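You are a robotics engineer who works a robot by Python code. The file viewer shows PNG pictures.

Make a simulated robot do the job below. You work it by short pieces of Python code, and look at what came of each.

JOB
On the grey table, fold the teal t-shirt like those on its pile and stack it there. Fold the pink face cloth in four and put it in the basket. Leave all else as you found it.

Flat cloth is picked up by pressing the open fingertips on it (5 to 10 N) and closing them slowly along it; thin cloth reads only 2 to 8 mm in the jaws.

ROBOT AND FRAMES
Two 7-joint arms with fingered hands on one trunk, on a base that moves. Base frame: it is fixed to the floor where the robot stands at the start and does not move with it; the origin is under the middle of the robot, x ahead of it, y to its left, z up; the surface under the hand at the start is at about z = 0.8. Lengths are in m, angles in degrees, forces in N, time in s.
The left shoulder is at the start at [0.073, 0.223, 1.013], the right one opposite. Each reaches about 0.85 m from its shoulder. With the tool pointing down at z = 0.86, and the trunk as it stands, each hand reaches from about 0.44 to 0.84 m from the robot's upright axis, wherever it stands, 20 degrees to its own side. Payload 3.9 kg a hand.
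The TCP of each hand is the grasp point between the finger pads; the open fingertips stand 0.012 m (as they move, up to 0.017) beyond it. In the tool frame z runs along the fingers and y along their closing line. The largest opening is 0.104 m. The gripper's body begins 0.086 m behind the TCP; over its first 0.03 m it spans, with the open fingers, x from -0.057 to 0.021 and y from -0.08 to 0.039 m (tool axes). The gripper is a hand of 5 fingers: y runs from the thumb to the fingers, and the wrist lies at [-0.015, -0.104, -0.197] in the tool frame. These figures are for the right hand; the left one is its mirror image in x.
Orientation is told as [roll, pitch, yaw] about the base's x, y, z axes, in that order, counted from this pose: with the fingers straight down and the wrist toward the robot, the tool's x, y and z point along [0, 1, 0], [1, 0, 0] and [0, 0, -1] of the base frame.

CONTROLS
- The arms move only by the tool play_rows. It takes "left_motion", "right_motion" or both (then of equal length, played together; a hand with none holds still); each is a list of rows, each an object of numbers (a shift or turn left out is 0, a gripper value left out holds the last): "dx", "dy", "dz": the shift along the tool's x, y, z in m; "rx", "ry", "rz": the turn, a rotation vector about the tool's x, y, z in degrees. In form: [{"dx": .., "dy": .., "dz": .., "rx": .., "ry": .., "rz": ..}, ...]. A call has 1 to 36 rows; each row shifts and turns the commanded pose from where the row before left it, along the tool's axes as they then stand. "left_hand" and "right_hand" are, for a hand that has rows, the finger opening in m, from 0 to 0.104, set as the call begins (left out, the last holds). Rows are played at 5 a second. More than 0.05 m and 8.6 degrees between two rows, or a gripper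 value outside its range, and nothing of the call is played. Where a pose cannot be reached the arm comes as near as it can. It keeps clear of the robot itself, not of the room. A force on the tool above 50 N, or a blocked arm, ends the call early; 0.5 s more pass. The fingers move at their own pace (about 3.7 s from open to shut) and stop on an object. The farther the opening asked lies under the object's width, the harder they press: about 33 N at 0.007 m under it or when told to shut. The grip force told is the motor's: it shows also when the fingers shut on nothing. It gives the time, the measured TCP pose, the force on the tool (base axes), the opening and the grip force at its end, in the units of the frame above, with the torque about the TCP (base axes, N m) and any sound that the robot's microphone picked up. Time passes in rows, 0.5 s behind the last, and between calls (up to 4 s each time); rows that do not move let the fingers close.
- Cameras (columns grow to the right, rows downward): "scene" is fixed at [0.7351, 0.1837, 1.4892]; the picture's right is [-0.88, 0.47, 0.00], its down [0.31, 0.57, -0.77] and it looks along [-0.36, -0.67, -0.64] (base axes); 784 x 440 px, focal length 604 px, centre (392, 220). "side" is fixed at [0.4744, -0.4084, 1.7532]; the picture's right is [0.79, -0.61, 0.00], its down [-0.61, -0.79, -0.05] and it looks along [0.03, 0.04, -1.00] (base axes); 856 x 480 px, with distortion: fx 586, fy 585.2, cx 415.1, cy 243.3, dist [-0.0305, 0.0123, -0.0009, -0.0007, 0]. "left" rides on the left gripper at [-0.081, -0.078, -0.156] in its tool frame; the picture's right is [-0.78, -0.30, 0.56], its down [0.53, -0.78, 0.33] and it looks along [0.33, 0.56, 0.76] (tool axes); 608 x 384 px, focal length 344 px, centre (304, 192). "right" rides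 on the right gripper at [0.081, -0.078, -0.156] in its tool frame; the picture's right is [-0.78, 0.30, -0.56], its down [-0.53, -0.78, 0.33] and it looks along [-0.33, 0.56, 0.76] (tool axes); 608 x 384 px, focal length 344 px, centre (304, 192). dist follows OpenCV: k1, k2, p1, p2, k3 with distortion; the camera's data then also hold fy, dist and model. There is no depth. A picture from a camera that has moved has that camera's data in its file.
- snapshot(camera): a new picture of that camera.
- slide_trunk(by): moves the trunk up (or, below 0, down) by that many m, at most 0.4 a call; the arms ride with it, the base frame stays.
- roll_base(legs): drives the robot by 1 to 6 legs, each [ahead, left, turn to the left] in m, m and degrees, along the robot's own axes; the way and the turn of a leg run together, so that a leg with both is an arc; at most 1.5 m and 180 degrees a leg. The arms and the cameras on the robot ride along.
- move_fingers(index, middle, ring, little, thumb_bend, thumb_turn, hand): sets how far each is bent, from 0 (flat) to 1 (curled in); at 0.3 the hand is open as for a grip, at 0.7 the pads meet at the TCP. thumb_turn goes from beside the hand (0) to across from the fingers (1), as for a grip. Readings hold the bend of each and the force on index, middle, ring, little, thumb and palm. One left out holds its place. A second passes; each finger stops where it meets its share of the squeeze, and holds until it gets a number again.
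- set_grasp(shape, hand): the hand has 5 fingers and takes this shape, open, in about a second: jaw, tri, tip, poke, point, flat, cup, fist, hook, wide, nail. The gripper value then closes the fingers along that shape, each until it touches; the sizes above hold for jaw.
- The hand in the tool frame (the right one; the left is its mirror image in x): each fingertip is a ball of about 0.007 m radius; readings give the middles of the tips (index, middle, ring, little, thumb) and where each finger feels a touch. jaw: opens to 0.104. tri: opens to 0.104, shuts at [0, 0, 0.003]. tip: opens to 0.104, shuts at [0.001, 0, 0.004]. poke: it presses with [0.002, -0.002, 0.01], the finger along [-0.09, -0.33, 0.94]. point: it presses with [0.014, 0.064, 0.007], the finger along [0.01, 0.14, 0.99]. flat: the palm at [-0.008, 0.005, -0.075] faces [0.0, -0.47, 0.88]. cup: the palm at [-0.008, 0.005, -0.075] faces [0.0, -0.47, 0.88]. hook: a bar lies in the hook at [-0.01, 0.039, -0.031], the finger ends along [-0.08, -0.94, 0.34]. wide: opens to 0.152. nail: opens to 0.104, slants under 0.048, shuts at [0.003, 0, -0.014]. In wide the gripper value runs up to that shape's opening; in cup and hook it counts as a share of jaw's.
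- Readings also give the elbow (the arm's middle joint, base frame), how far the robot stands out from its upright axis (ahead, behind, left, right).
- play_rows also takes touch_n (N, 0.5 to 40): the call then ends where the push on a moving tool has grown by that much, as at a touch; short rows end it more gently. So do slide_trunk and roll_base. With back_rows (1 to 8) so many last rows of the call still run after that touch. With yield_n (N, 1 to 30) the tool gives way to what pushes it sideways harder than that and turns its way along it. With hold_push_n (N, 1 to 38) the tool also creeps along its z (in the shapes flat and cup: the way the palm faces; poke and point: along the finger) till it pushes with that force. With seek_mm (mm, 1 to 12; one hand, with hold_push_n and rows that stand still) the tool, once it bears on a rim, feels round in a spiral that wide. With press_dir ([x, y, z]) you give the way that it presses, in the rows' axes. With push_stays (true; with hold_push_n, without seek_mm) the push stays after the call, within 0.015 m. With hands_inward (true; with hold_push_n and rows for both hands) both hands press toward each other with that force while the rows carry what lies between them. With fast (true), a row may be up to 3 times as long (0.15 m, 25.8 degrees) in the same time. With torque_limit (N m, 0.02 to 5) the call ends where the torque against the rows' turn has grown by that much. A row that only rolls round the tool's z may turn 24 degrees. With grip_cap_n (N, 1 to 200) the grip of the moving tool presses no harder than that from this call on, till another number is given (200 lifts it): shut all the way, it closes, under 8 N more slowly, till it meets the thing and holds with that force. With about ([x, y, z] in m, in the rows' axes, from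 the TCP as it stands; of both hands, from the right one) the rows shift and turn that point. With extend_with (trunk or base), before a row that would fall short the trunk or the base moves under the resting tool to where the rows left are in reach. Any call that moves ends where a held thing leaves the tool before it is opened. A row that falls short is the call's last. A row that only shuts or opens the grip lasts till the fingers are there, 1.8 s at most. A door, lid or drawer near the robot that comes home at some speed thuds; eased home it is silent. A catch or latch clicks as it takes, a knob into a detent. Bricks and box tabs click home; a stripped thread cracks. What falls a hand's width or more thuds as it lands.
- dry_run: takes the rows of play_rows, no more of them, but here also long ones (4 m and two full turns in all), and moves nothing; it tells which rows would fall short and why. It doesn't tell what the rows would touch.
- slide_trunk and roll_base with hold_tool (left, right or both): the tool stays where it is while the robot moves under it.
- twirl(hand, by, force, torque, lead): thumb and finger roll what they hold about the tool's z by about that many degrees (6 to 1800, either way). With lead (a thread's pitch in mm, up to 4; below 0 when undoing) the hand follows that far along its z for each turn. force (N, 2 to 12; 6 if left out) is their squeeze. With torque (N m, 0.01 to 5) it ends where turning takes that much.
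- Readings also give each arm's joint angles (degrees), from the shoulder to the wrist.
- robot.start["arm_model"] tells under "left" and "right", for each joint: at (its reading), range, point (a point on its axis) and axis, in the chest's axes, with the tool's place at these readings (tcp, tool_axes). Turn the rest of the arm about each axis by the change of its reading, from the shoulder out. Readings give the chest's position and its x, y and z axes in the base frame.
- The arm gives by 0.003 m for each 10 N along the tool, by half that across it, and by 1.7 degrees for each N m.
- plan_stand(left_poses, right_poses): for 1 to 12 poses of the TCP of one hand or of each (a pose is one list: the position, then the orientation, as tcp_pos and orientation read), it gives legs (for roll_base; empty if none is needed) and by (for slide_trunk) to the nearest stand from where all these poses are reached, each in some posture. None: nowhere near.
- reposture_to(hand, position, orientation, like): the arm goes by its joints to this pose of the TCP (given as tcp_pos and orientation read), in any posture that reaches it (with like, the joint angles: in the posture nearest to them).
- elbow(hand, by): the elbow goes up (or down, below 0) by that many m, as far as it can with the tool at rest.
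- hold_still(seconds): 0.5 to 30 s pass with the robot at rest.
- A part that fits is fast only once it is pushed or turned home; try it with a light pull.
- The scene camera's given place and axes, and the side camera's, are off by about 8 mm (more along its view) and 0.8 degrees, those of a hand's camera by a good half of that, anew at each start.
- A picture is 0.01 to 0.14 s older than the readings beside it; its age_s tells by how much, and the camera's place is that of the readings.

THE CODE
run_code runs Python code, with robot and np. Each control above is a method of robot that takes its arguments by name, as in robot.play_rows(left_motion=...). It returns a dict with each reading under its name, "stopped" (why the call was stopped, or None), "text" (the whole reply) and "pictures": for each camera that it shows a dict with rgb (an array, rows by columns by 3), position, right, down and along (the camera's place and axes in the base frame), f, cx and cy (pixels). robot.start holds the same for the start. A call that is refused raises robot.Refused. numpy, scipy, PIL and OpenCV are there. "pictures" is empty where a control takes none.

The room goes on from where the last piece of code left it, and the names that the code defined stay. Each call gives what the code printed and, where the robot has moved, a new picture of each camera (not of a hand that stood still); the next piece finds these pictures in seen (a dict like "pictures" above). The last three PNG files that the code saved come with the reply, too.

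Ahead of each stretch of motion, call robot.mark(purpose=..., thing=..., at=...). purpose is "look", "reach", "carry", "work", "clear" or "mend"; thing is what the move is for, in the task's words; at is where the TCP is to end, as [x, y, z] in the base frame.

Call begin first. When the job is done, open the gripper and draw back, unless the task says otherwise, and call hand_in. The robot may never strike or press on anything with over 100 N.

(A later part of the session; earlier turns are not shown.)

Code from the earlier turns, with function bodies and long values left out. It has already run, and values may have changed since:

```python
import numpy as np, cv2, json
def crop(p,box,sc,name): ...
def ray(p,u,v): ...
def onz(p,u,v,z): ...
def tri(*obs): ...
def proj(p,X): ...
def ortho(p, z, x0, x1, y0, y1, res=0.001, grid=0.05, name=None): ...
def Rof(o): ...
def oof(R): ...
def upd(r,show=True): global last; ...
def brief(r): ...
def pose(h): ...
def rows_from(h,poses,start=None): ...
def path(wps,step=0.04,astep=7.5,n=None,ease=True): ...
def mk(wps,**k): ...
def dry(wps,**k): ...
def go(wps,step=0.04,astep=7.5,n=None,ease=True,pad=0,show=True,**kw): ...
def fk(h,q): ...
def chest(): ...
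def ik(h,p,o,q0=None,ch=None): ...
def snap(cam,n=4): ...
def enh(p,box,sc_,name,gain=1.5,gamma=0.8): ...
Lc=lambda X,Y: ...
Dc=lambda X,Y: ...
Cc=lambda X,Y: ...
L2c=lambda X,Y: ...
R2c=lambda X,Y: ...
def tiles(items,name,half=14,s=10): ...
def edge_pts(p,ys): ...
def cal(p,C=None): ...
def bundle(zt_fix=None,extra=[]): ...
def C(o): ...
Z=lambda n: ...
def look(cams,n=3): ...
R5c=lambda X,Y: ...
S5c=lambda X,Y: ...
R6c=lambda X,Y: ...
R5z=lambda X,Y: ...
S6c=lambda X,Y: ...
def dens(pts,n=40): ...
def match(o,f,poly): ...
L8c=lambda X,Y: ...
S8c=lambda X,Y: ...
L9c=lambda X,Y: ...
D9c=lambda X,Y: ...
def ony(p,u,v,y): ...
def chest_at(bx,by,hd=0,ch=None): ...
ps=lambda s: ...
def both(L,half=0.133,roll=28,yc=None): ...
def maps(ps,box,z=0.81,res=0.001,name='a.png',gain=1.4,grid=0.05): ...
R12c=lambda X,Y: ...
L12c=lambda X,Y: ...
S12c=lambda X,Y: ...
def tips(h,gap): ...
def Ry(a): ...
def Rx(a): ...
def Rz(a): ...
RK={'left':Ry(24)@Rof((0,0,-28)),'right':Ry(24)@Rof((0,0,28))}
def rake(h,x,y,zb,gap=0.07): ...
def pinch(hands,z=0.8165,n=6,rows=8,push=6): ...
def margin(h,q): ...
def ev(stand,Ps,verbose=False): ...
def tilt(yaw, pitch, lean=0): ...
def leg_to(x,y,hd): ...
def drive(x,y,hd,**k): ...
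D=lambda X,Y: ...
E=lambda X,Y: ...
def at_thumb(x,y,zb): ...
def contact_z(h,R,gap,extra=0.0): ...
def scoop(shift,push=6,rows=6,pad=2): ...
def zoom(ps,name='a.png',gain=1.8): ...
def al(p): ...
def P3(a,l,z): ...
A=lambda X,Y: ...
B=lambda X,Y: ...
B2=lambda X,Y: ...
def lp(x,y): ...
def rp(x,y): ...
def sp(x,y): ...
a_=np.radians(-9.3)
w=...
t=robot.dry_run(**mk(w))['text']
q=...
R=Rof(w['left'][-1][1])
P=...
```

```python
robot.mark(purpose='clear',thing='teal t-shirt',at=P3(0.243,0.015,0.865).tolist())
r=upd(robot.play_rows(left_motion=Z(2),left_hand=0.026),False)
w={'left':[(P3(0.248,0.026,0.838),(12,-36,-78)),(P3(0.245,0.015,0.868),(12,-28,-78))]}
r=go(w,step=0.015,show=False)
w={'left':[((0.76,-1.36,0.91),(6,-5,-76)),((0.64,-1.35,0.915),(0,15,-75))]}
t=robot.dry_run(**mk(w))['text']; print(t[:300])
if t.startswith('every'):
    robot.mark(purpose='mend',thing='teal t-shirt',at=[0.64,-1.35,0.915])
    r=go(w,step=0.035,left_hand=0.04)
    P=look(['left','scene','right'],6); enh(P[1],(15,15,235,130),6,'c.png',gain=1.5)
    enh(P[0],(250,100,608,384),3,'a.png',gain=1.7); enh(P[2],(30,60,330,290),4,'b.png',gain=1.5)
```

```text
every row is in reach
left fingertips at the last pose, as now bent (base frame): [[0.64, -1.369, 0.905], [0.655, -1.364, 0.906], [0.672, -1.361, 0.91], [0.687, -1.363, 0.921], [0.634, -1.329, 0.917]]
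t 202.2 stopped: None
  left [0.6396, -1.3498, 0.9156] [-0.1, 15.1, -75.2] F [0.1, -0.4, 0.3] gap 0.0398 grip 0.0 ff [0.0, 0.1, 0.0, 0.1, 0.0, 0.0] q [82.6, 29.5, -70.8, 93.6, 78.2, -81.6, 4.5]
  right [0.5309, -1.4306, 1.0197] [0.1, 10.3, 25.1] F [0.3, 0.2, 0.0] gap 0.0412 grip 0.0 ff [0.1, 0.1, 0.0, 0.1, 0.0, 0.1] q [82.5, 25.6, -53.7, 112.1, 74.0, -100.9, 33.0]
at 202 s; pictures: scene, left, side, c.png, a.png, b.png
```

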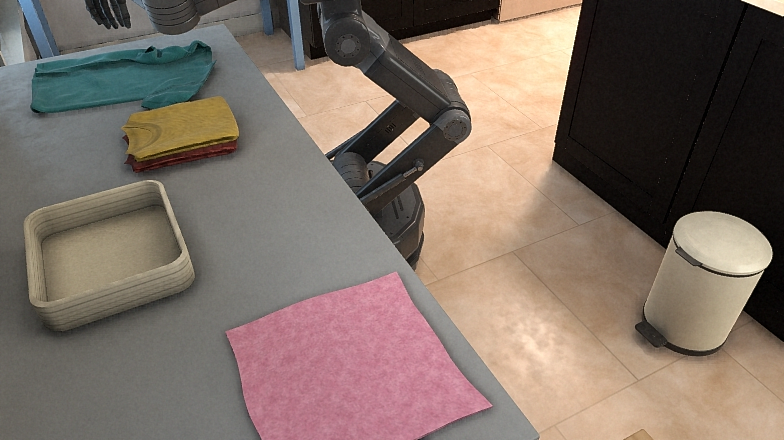

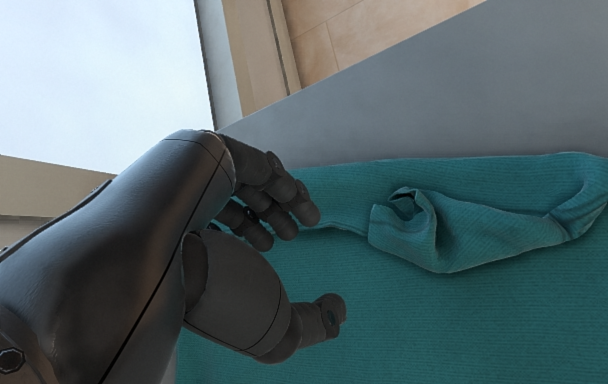

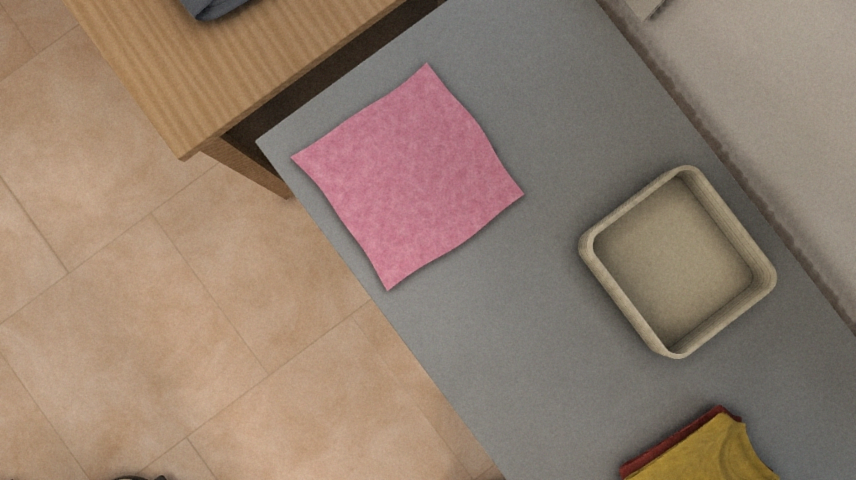

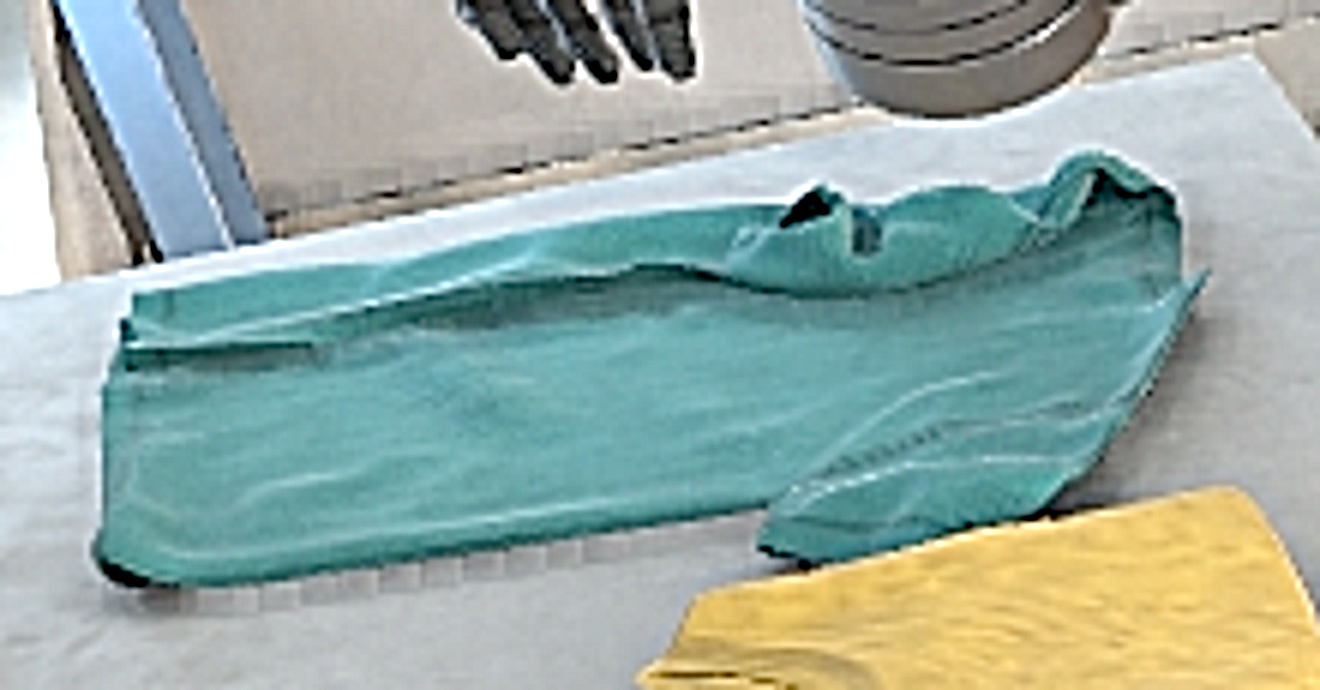

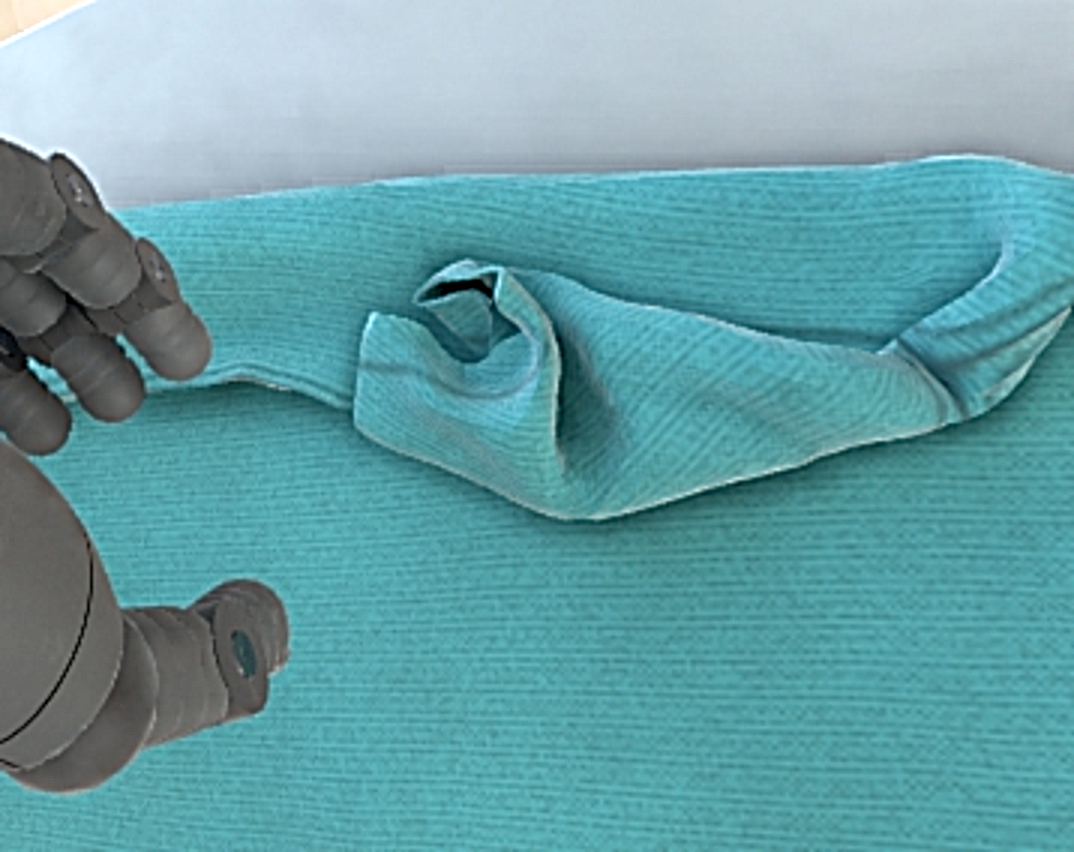

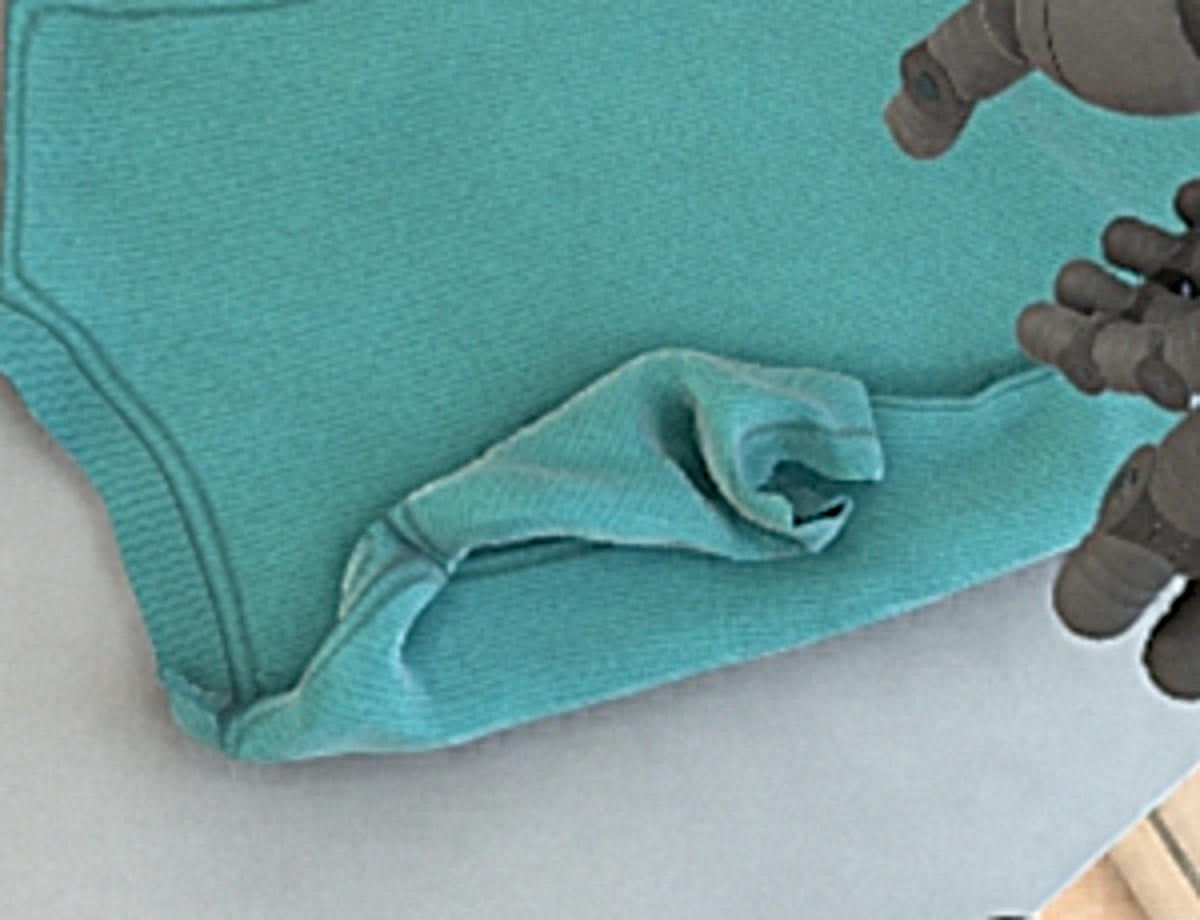

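```python
L_,S_,R_=[cal(p) for p in P]
def lp(x,y): return (L_,x/3+250-0.33,y/3+100-0.33)
def rp(x,y): return (R_,x/4+30-0.37,y/4+60-0.37)
def sp(x,y): return (S_,x/6+15-0.42,y/6+15-0.42)
for n,a in dict(peak=(lp(500,272),rp(797,522)),curl=(lp(417,300),rp(850,498)),out=(lp(467,260),rp(818,551)),bot=(lp(372,314),rp(882,478)),sh=(lp(885,352),rp(450,572)),hinge=(lp(585,520),rp(670,350)),pit=(lp(355,428),rp(862,380)),edge=(lp(590,290),rp(730,557))).items(): print(n,tri(*a))
print(tri(lp(500,272),rp(797,522),sp(822,185)))
maps([P[2],P[0]],(0.42,0.70,-1.45,-1.2),z=0.825,res=0.0004,name='a.png',gain=1.6)
```

```text
peak (array([ 0.5865, -1.3808,  0.838 ]), [0.0004, 0.0004])
curl (array([ 0.6106, -1.3834,  0.8199]), [0.0004, 0.0004])
out (array([ 0.5968, -1.3909,  0.8121]), [0.0004, 0.0004])
bot (array([ 0.6235, -1.3837,  0.8174]), [0.0005, 0.0005])
sh (array([ 0.516 , -1.3436,  0.8002]), [0.0002, 0.0002])
hinge (array([ 0.5869, -1.3238,  0.8293]), [0.0012, 0.0012])
pit (array([ 0.638 , -1.3564,  0.8121]), [0.0003, 0.0003])
edge (array([ 0.5717, -1.3764,  0.8173]), [0.0026, 0.0026])
(array([ 0.5848, -1.3805,  0.8353]), [0.0026, 0.0024, 0.0048])
at 202 s; pictures: a.png
```

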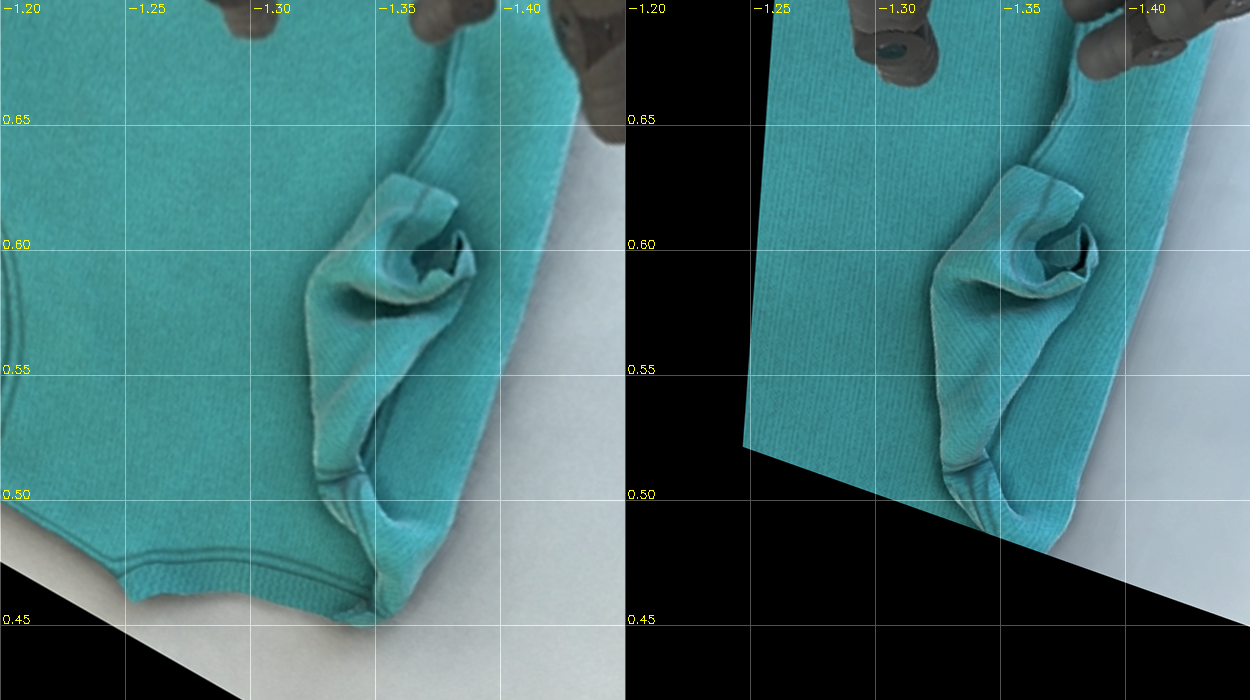

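```python
for o in [(-6,20,-75),(-6,15,-72),(-6,10,-70)]:
    RK['left']=Rof(o)
    w={'left':[rake('left',0.597,-1.412,0.86,0.06),rake('left',0.597,-1.410,0.822,0.06),rake('left',0.595,-1.398,0.8135,0.06),rake('left',0.585,-1.33,0.8135,0.06),rake('left',0.568,-1.28,0.811,0.06),rake('left',0.553,-1.24,0.811,0.06),rake('left',0.553,-1.22,0.86,0.06)]}
    t=robot.dry_run(**mk(w))['text']; print(o,t[:400])
    print((tips('left',0.06)@RK['left'].T+w['left'][2][0]).round(4))
    if t.startswith('every'): break
q=None
for p,o in w['left']:
    q,e,el=ik('left',p,o,q); print(p,q.round(0),round(e,2),el, p+o@[0.015,-0.104,-0.197], p+o@[-0.081,-0.078,-0.156])
```

```text
(-6, 20, -75) every row is in reach
left fingertips at the last pose, as now bent (base frame): [[0.543, -1.213, 0.871], [0.559, -1.208, 0.87], [0.576, -1.204, 0.872], [0.593, -1.206, 0.882], [0.535, -1.162, 0.89]]
[[ 0.5869 -1.4005  0.8222]
 [ 0.6031 -1.3955  0.8205]
 [ 0.6195 -1.3929  0.8223]
 [ 0.6375 -1.3937  0.8313]
 [ 0.5751 -1.3318  0.8478]]
[ 0.5866 -1.3803  0.8845] [ 80.  23. -74.  93.  78. -83.  13.] 0.0 [ 0.5694 -1.0454  1.0496] [ 0.6128 -1.3409  1.1027] [ 0.5201 -1.3802  1.0649]
[ 0.5866 -1.3783  0.8465] [ 77.  23. -76.  92.  76. -80.  12.] 0.0 [ 0.5645 -1.0413  1.0312] [ 0.6128 -1.3389  1.0647] [ 0.5201 -1.3782  1.0269]
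[ 0.5846 -1.3663  0.838 ] [ 76.  26. -76.  94.  75. -79.  12.] 0.0 [ 0.5625 -1.0289  1.0267] [ 0.6108 -1.3269  1.0562] [ 0.5181 -1.3662  1.0184]
[ 0.5746 -1.2983  0.838 ] [ 73.  37. -75. 106.  76. -79.  12.] 0.0 [ 0.55   -0.9611  1.0281] [ 0.6008 -1.2589  1.0562] [ 0.5081 -1.2982  1.0184]
[ 0.5576 -1.2483  0.8355] [ 71.  47. -74. 115.  77. -78.  11.] 0.0 [ 0.5309 -0.9109  1.032 ] [ 0.5838 -1.2089  1.0537] [ 0.4911 -1.2482  1.0159]
[ 0.5426 -1.2083  0.8355] [ 70.  55. -73. 121.  78. -76.  10.] 0.0 [ 0.5099 -0.8716  1.0397] [ 0.5688 -1.1689  1.0537] [ 0.4761 -1.2082  1.0159]
[ 0.5426 -1.1883  0.8845] [ 74.  59. -70. 124.  86. -81.   9.] 0.0 [ 0.5041 -0.8552  1.0629] [ 0.5688 -1.1489  1.1027] [ 0.4761 -1.1882  1.0649]
at 202 s; pictures: scene, side
```

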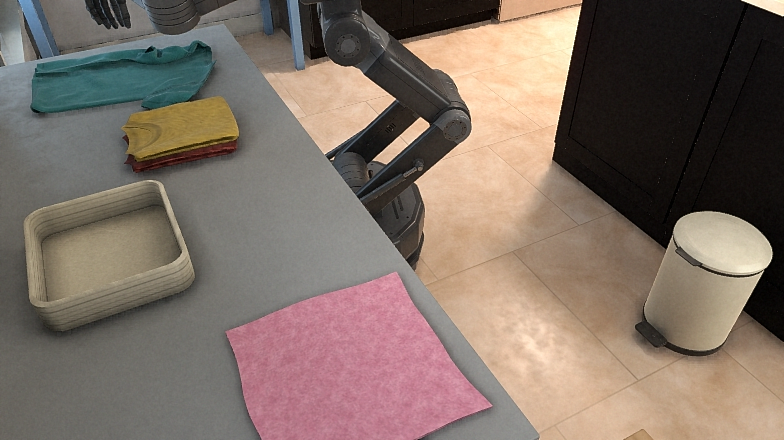

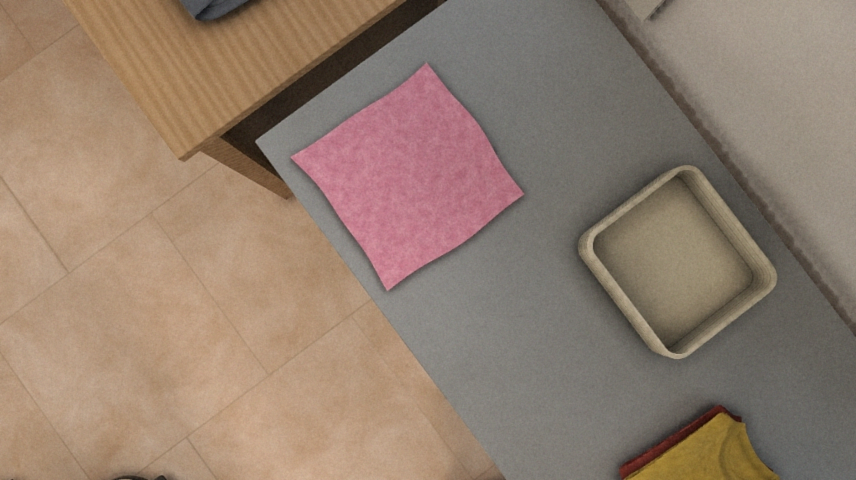

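```python
wl=w['left']
w1={'left':[((0.615,-1.37,0.90),(-3,18,-75)),wl[0]],'right':[((0.515,-1.475,1.045),(0,10,30)),((0.51,-1.50,1.06),(0,10,33))]}
t=robot.dry_run(**mk(w1))['text']; print(t[:100])
if t.startswith('every'):
    robot.mark(purpose='mend',thing='teal t-shirt',at=wl[5][0].tolist())
    r=go(w1,step=0.02,left_hand=0.06,show=False)
    r=go({'left':wl[1:4]},step=0.012)
    P=look(['left','scene','right'],3); enh(P[1],(15,15,235,130),6,'c.png',gain=1.5)
    enh(P[0],(250,100,608,384),3,'a.png',gain=1.7)
```

```text
every row is in reach
left fingertips at the last pose, as now bent (base frame): [[0.587, -1.405, 0
t 207.1 stopped: None
  left [0.5746, -1.2974, 0.8378] [-5.9, 20.2, -74.8] F [0.3, -0.8, 0.2] gap 0.0581 grip 0.1 ff [0.0, 0.0, 0.0, 0.1, 0.0, 0.0] q [73.3, 37.7, -74.4, 106.2, 76.3, -79.0, 11.8]
  right [0.5101, -1.4988, 1.0595] [0.1, 9.8, 33.0] F [-0.1, 0.0, 0.4] gap 0.0412 grip 0.1 ff [0.0, 0.0, 0.1, 0.0, 0.0, 0.1] q [86.2, 36.8, -49.5, 110.9, 86.6, -99.7, 18.2]
at 207 s; pictures: scene, right, left, side, c.png, a.png
```

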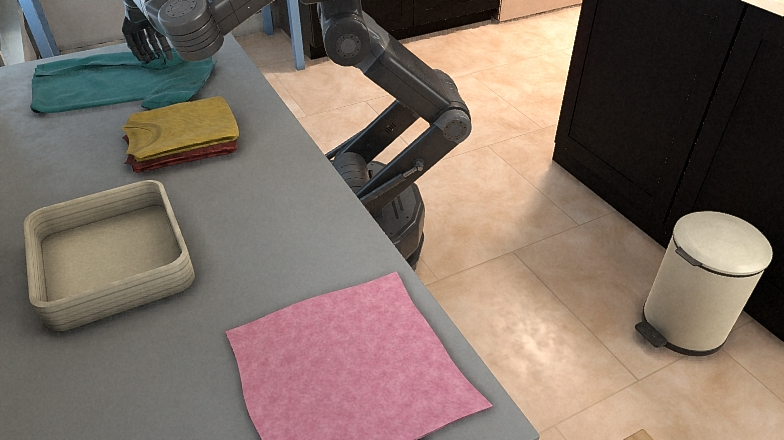

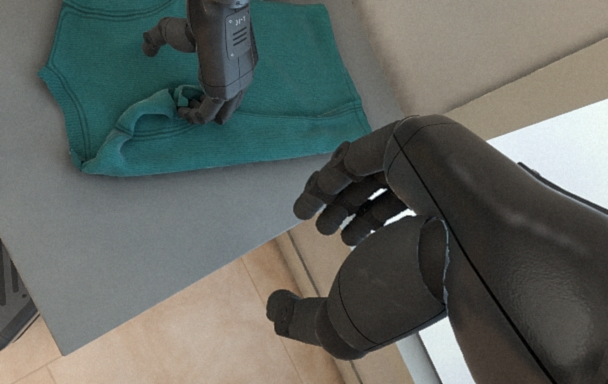

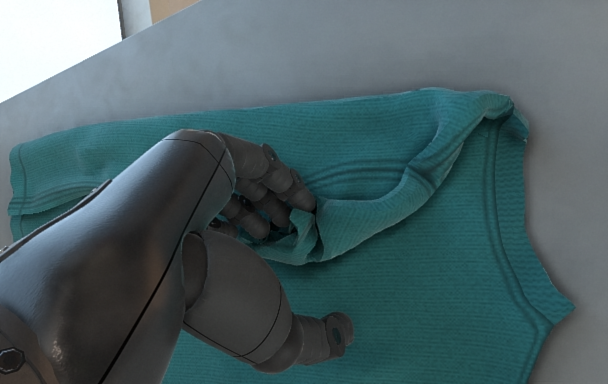

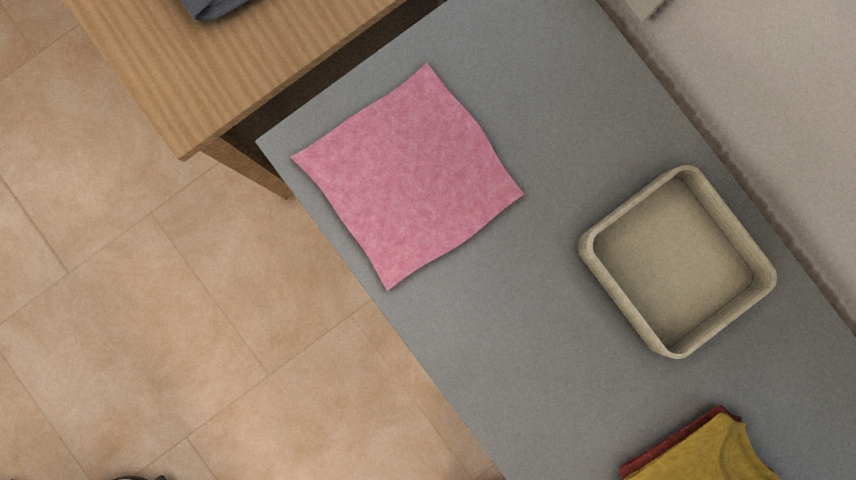

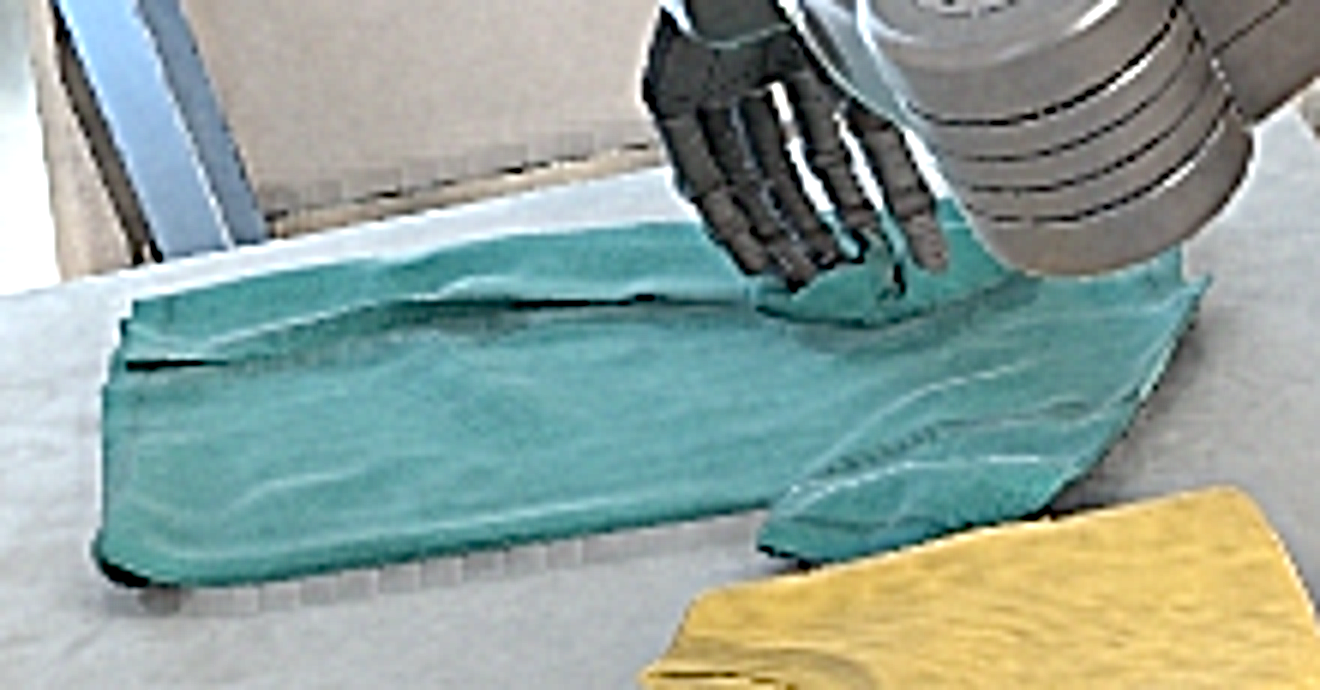

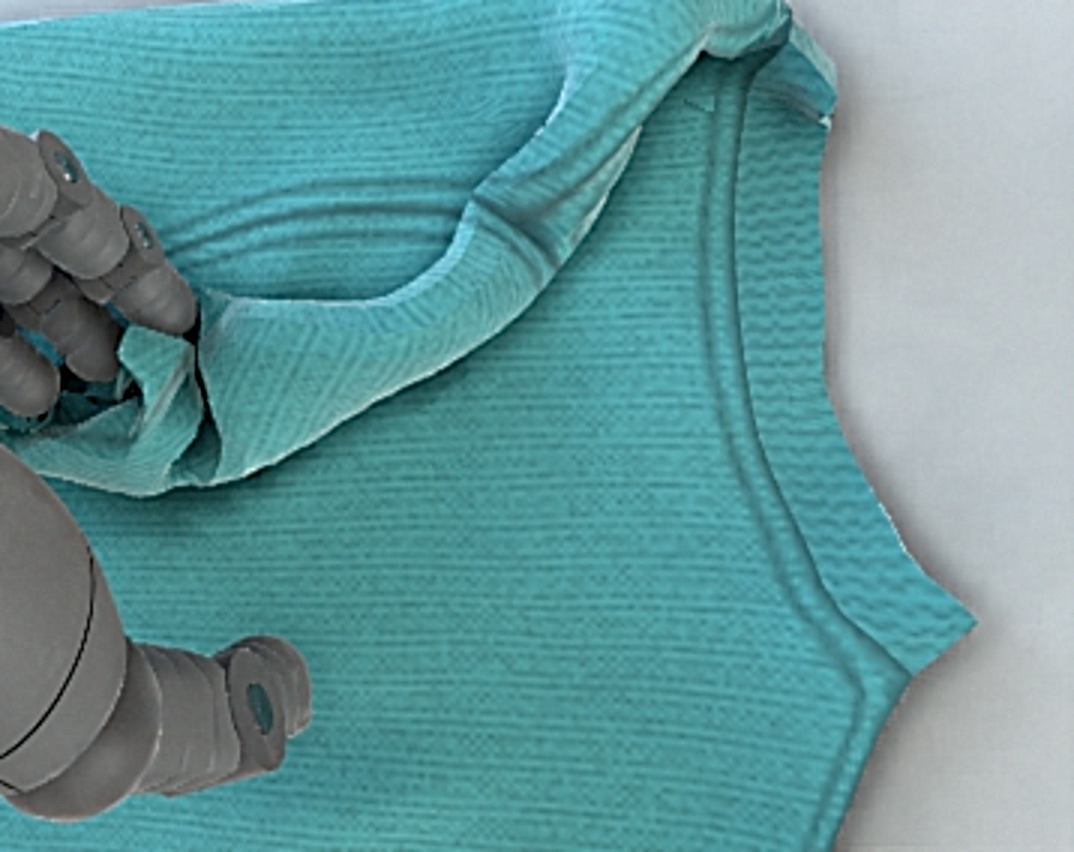

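```python
maps([P[2],P[0]],(0.40,0.92,-1.5,-1.1),z=0.812,res=0.0007,name='b.png',gain=1.6)
w={'left':[rake('left',0.571,-1.285,0.8135,0.06),rake('left',0.558,-1.245,0.8125,0.06)]}
r=go(w,step=0.012)
P=look(['left','right'],3)
maps([P[1],P[0]],(0.40,0.92,-1.5,-1.1),z=0.812,res=0.0007,name='c.png',gain=1.6)
enh(P[0],(200,50,608,384),3,'a.png',gain=1.7)
```

```text
t 209.7 stopped: None
  left [0.5479, -1.2147, 0.8372] [-5.9, 20.1, -75.4] F [0.1, -0.8, -0.5] gap 0.0581 grip 0.0 ff [0.1, 0.0, 0.0, 0.0, 0.0, 0.0] q [70.5, 53.4, -73.8, 119.4, 78.6, -76.4, 9.4]
  right [0.5102, -1.4984, 1.0596] [0.1, 9.8, 33.0] F [-0.3, 0.1, 0.2] gap 0.0412 grip 0.0 ff [0.0, 0.0, 0.0, 0.0, 0.0, 0.0] q [86.2, 36.8, -49.5, 110.9, 86.6, -99.7, 18.1]
at 210 s; pictures: scene, left, side, b.png, c.png, a.png
```

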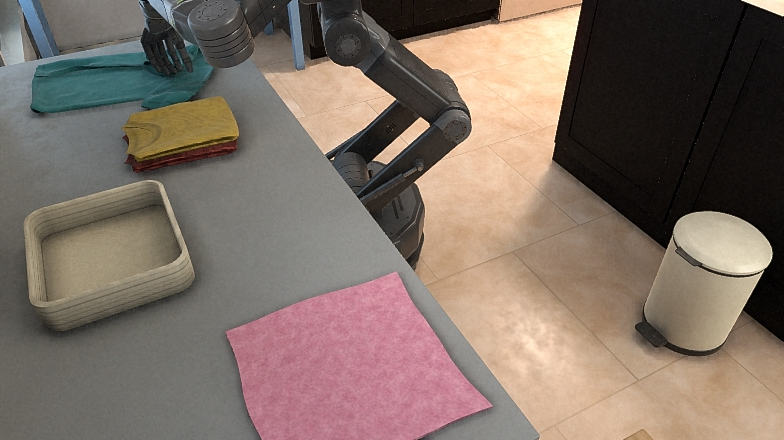

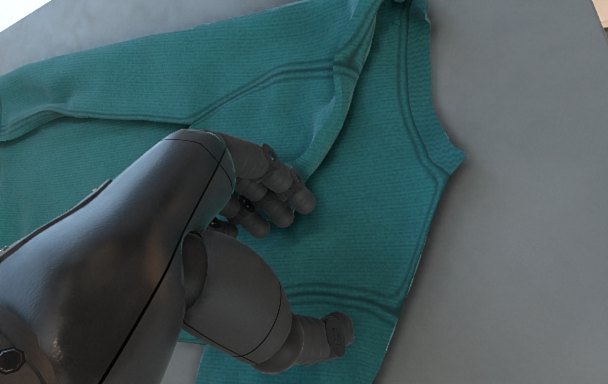

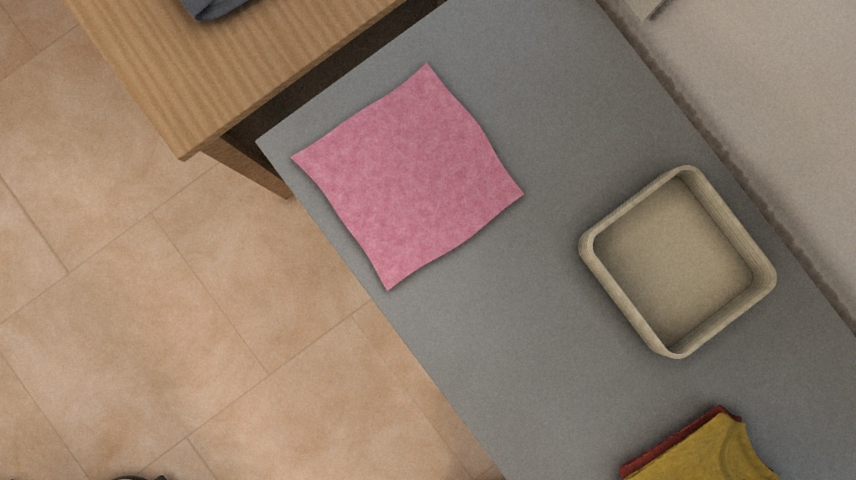

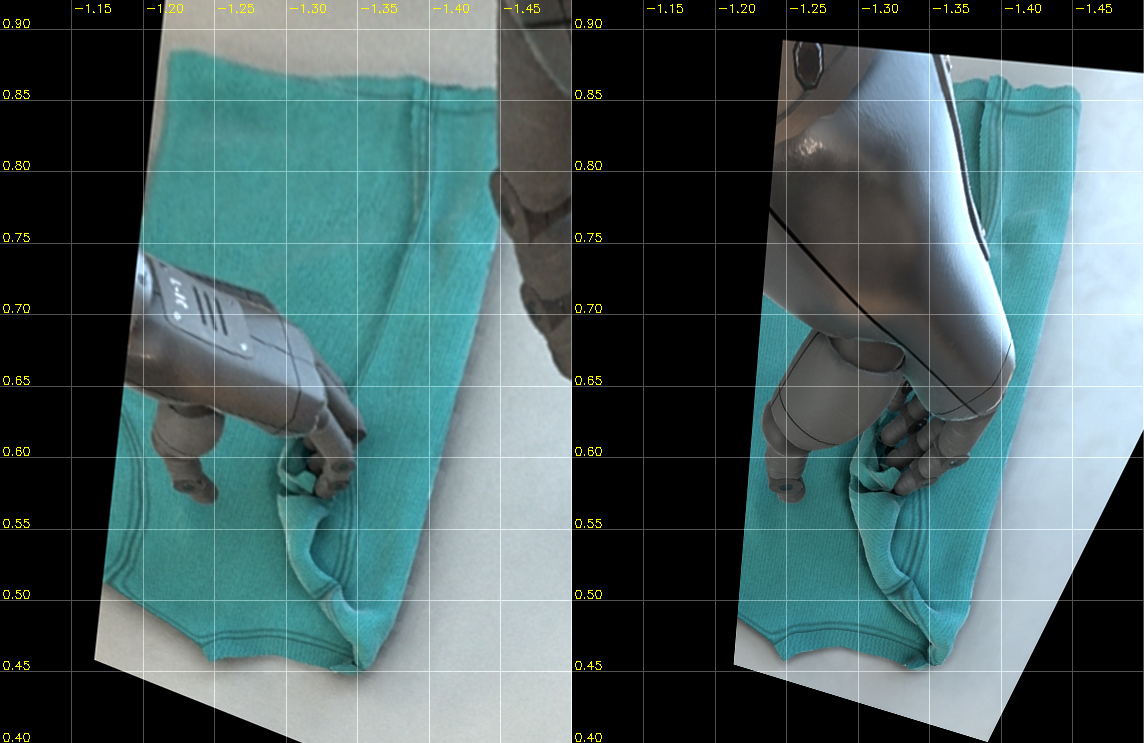

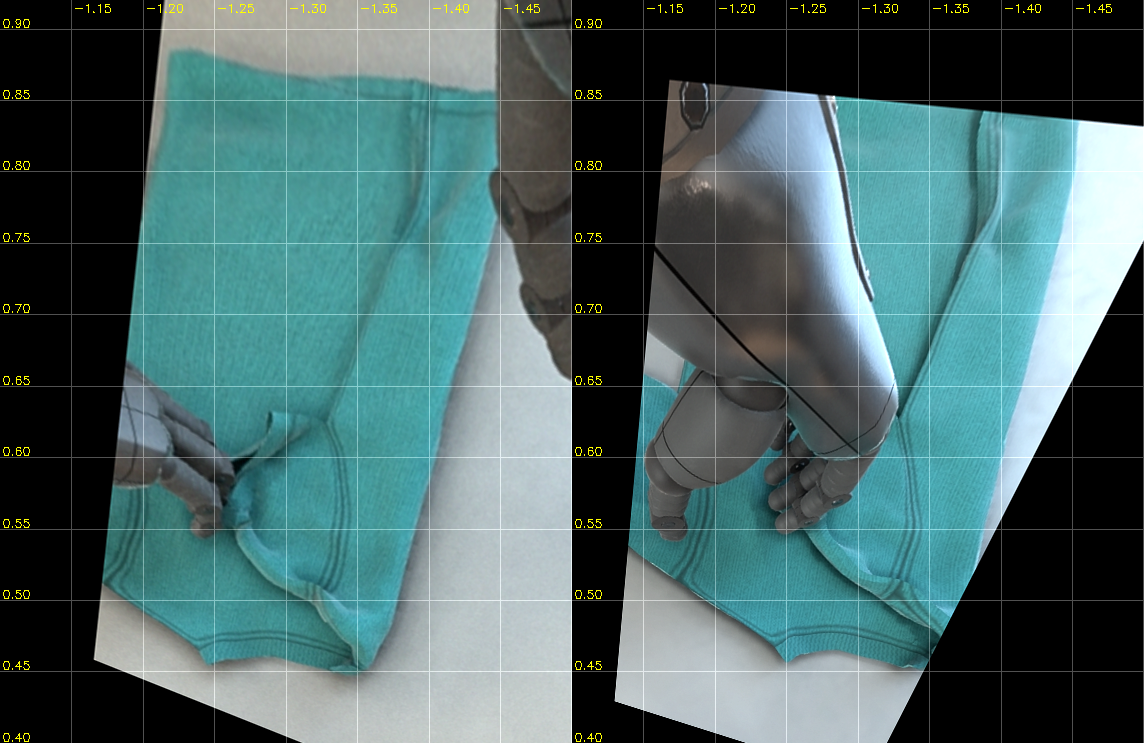

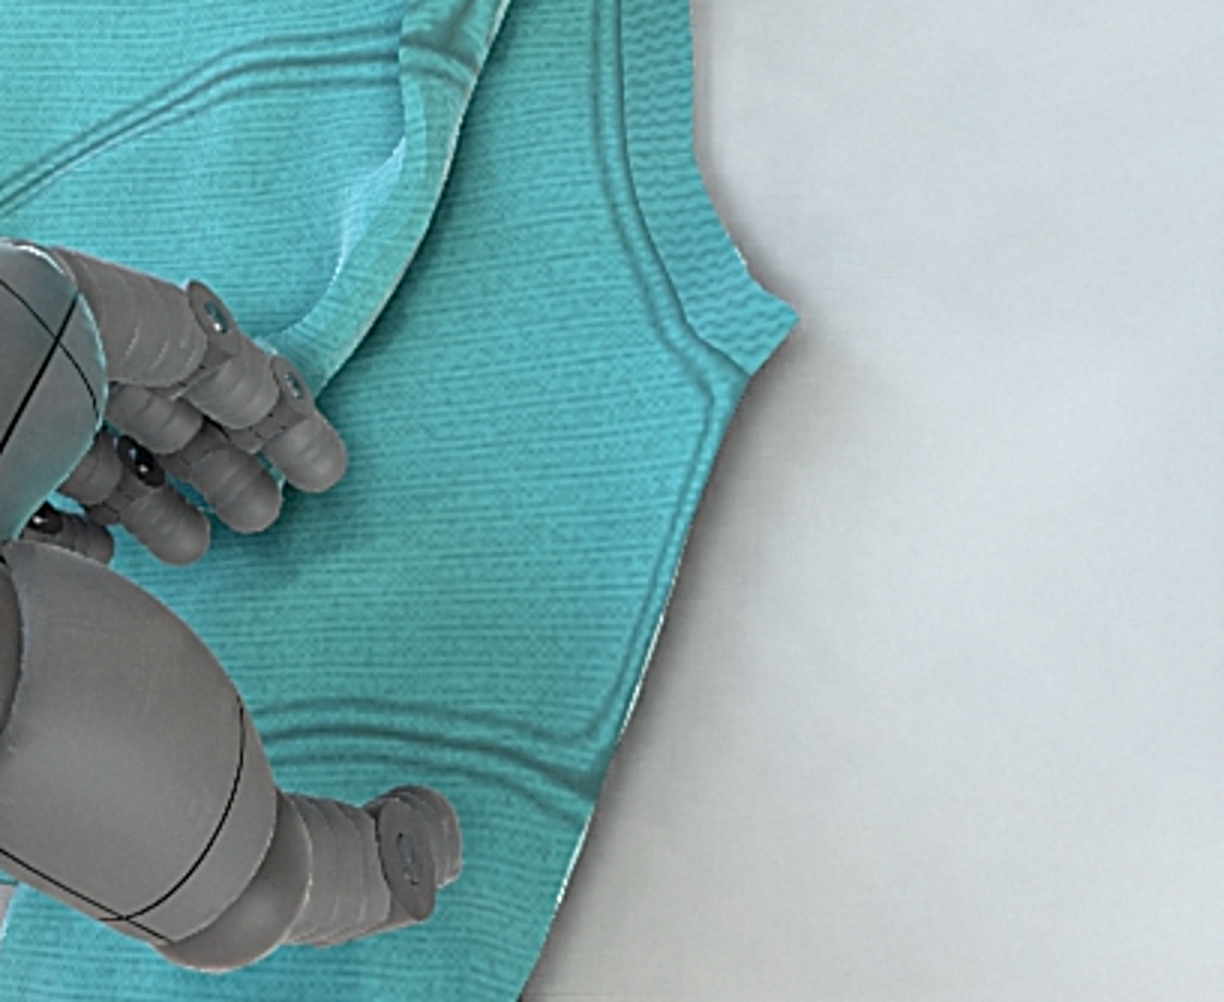

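```python
w={'left':[((0.552,-1.195,0.86),(-5,18,-75)),((0.60,-1.12,0.91),(0,5,-75))]}
t=robot.dry_run(**mk(w))['text']; print(t[:300])
if t.startswith('every'):
    robot.mark(purpose='reach',thing='teal t-shirt',at=[0.60,-1.12,0.91])
    r=go(w,step=0.025,left_hand=0.04)
    P=look(['left','scene','right'],6); enh(P[1],(15,15,255,150),5,'c.png',gain=1.5)
    enh(P[0],(200,50,608,384),3,'a.png',gain=1.7)
    maps([P[2],P[0]],(0.40,0.92,-1.5,-1.0),z=0.81,res=0.0007,name='b.png',gain=1.6)
```

```text
every row is in reach
left fingertips at the last pose, as now bent (base frame): [[0.603, -1.155, 0.902], [0.62, -1.151, 0.902], [0.637, -1.147, 0.906], [0.651, -1.146, 0.919], [0.59, -1.082, 0.91]]
t 211.4 stopped: None
  left [0.6003, -1.118, 0.9098] [0.1, 4.9, -74.7] F [-0.3, -0.6, -0.2] gap 0.0414 grip 0.0 ff [0.0, 0.0, 0.1, 0.0, 0.0, 0.0] q [68.7, 78.6, -62.6, 121.5, 95.2, -63.1, -16.3]
  right [0.5103, -1.4978, 1.0596] [0.1, 9.8, 33.0] F [-0.2, 0.1, 0.5] gap 0.0412 grip 0.1 ff [0.0, 0.0, 0.0, 0.1, 0.0, 0.0] q [86.1, 36.8, -49.5, 110.8, 86.6, -99.7, 18.1]
at 211 s; pictures: scene, left, side, c.png, a.png, b.png
```

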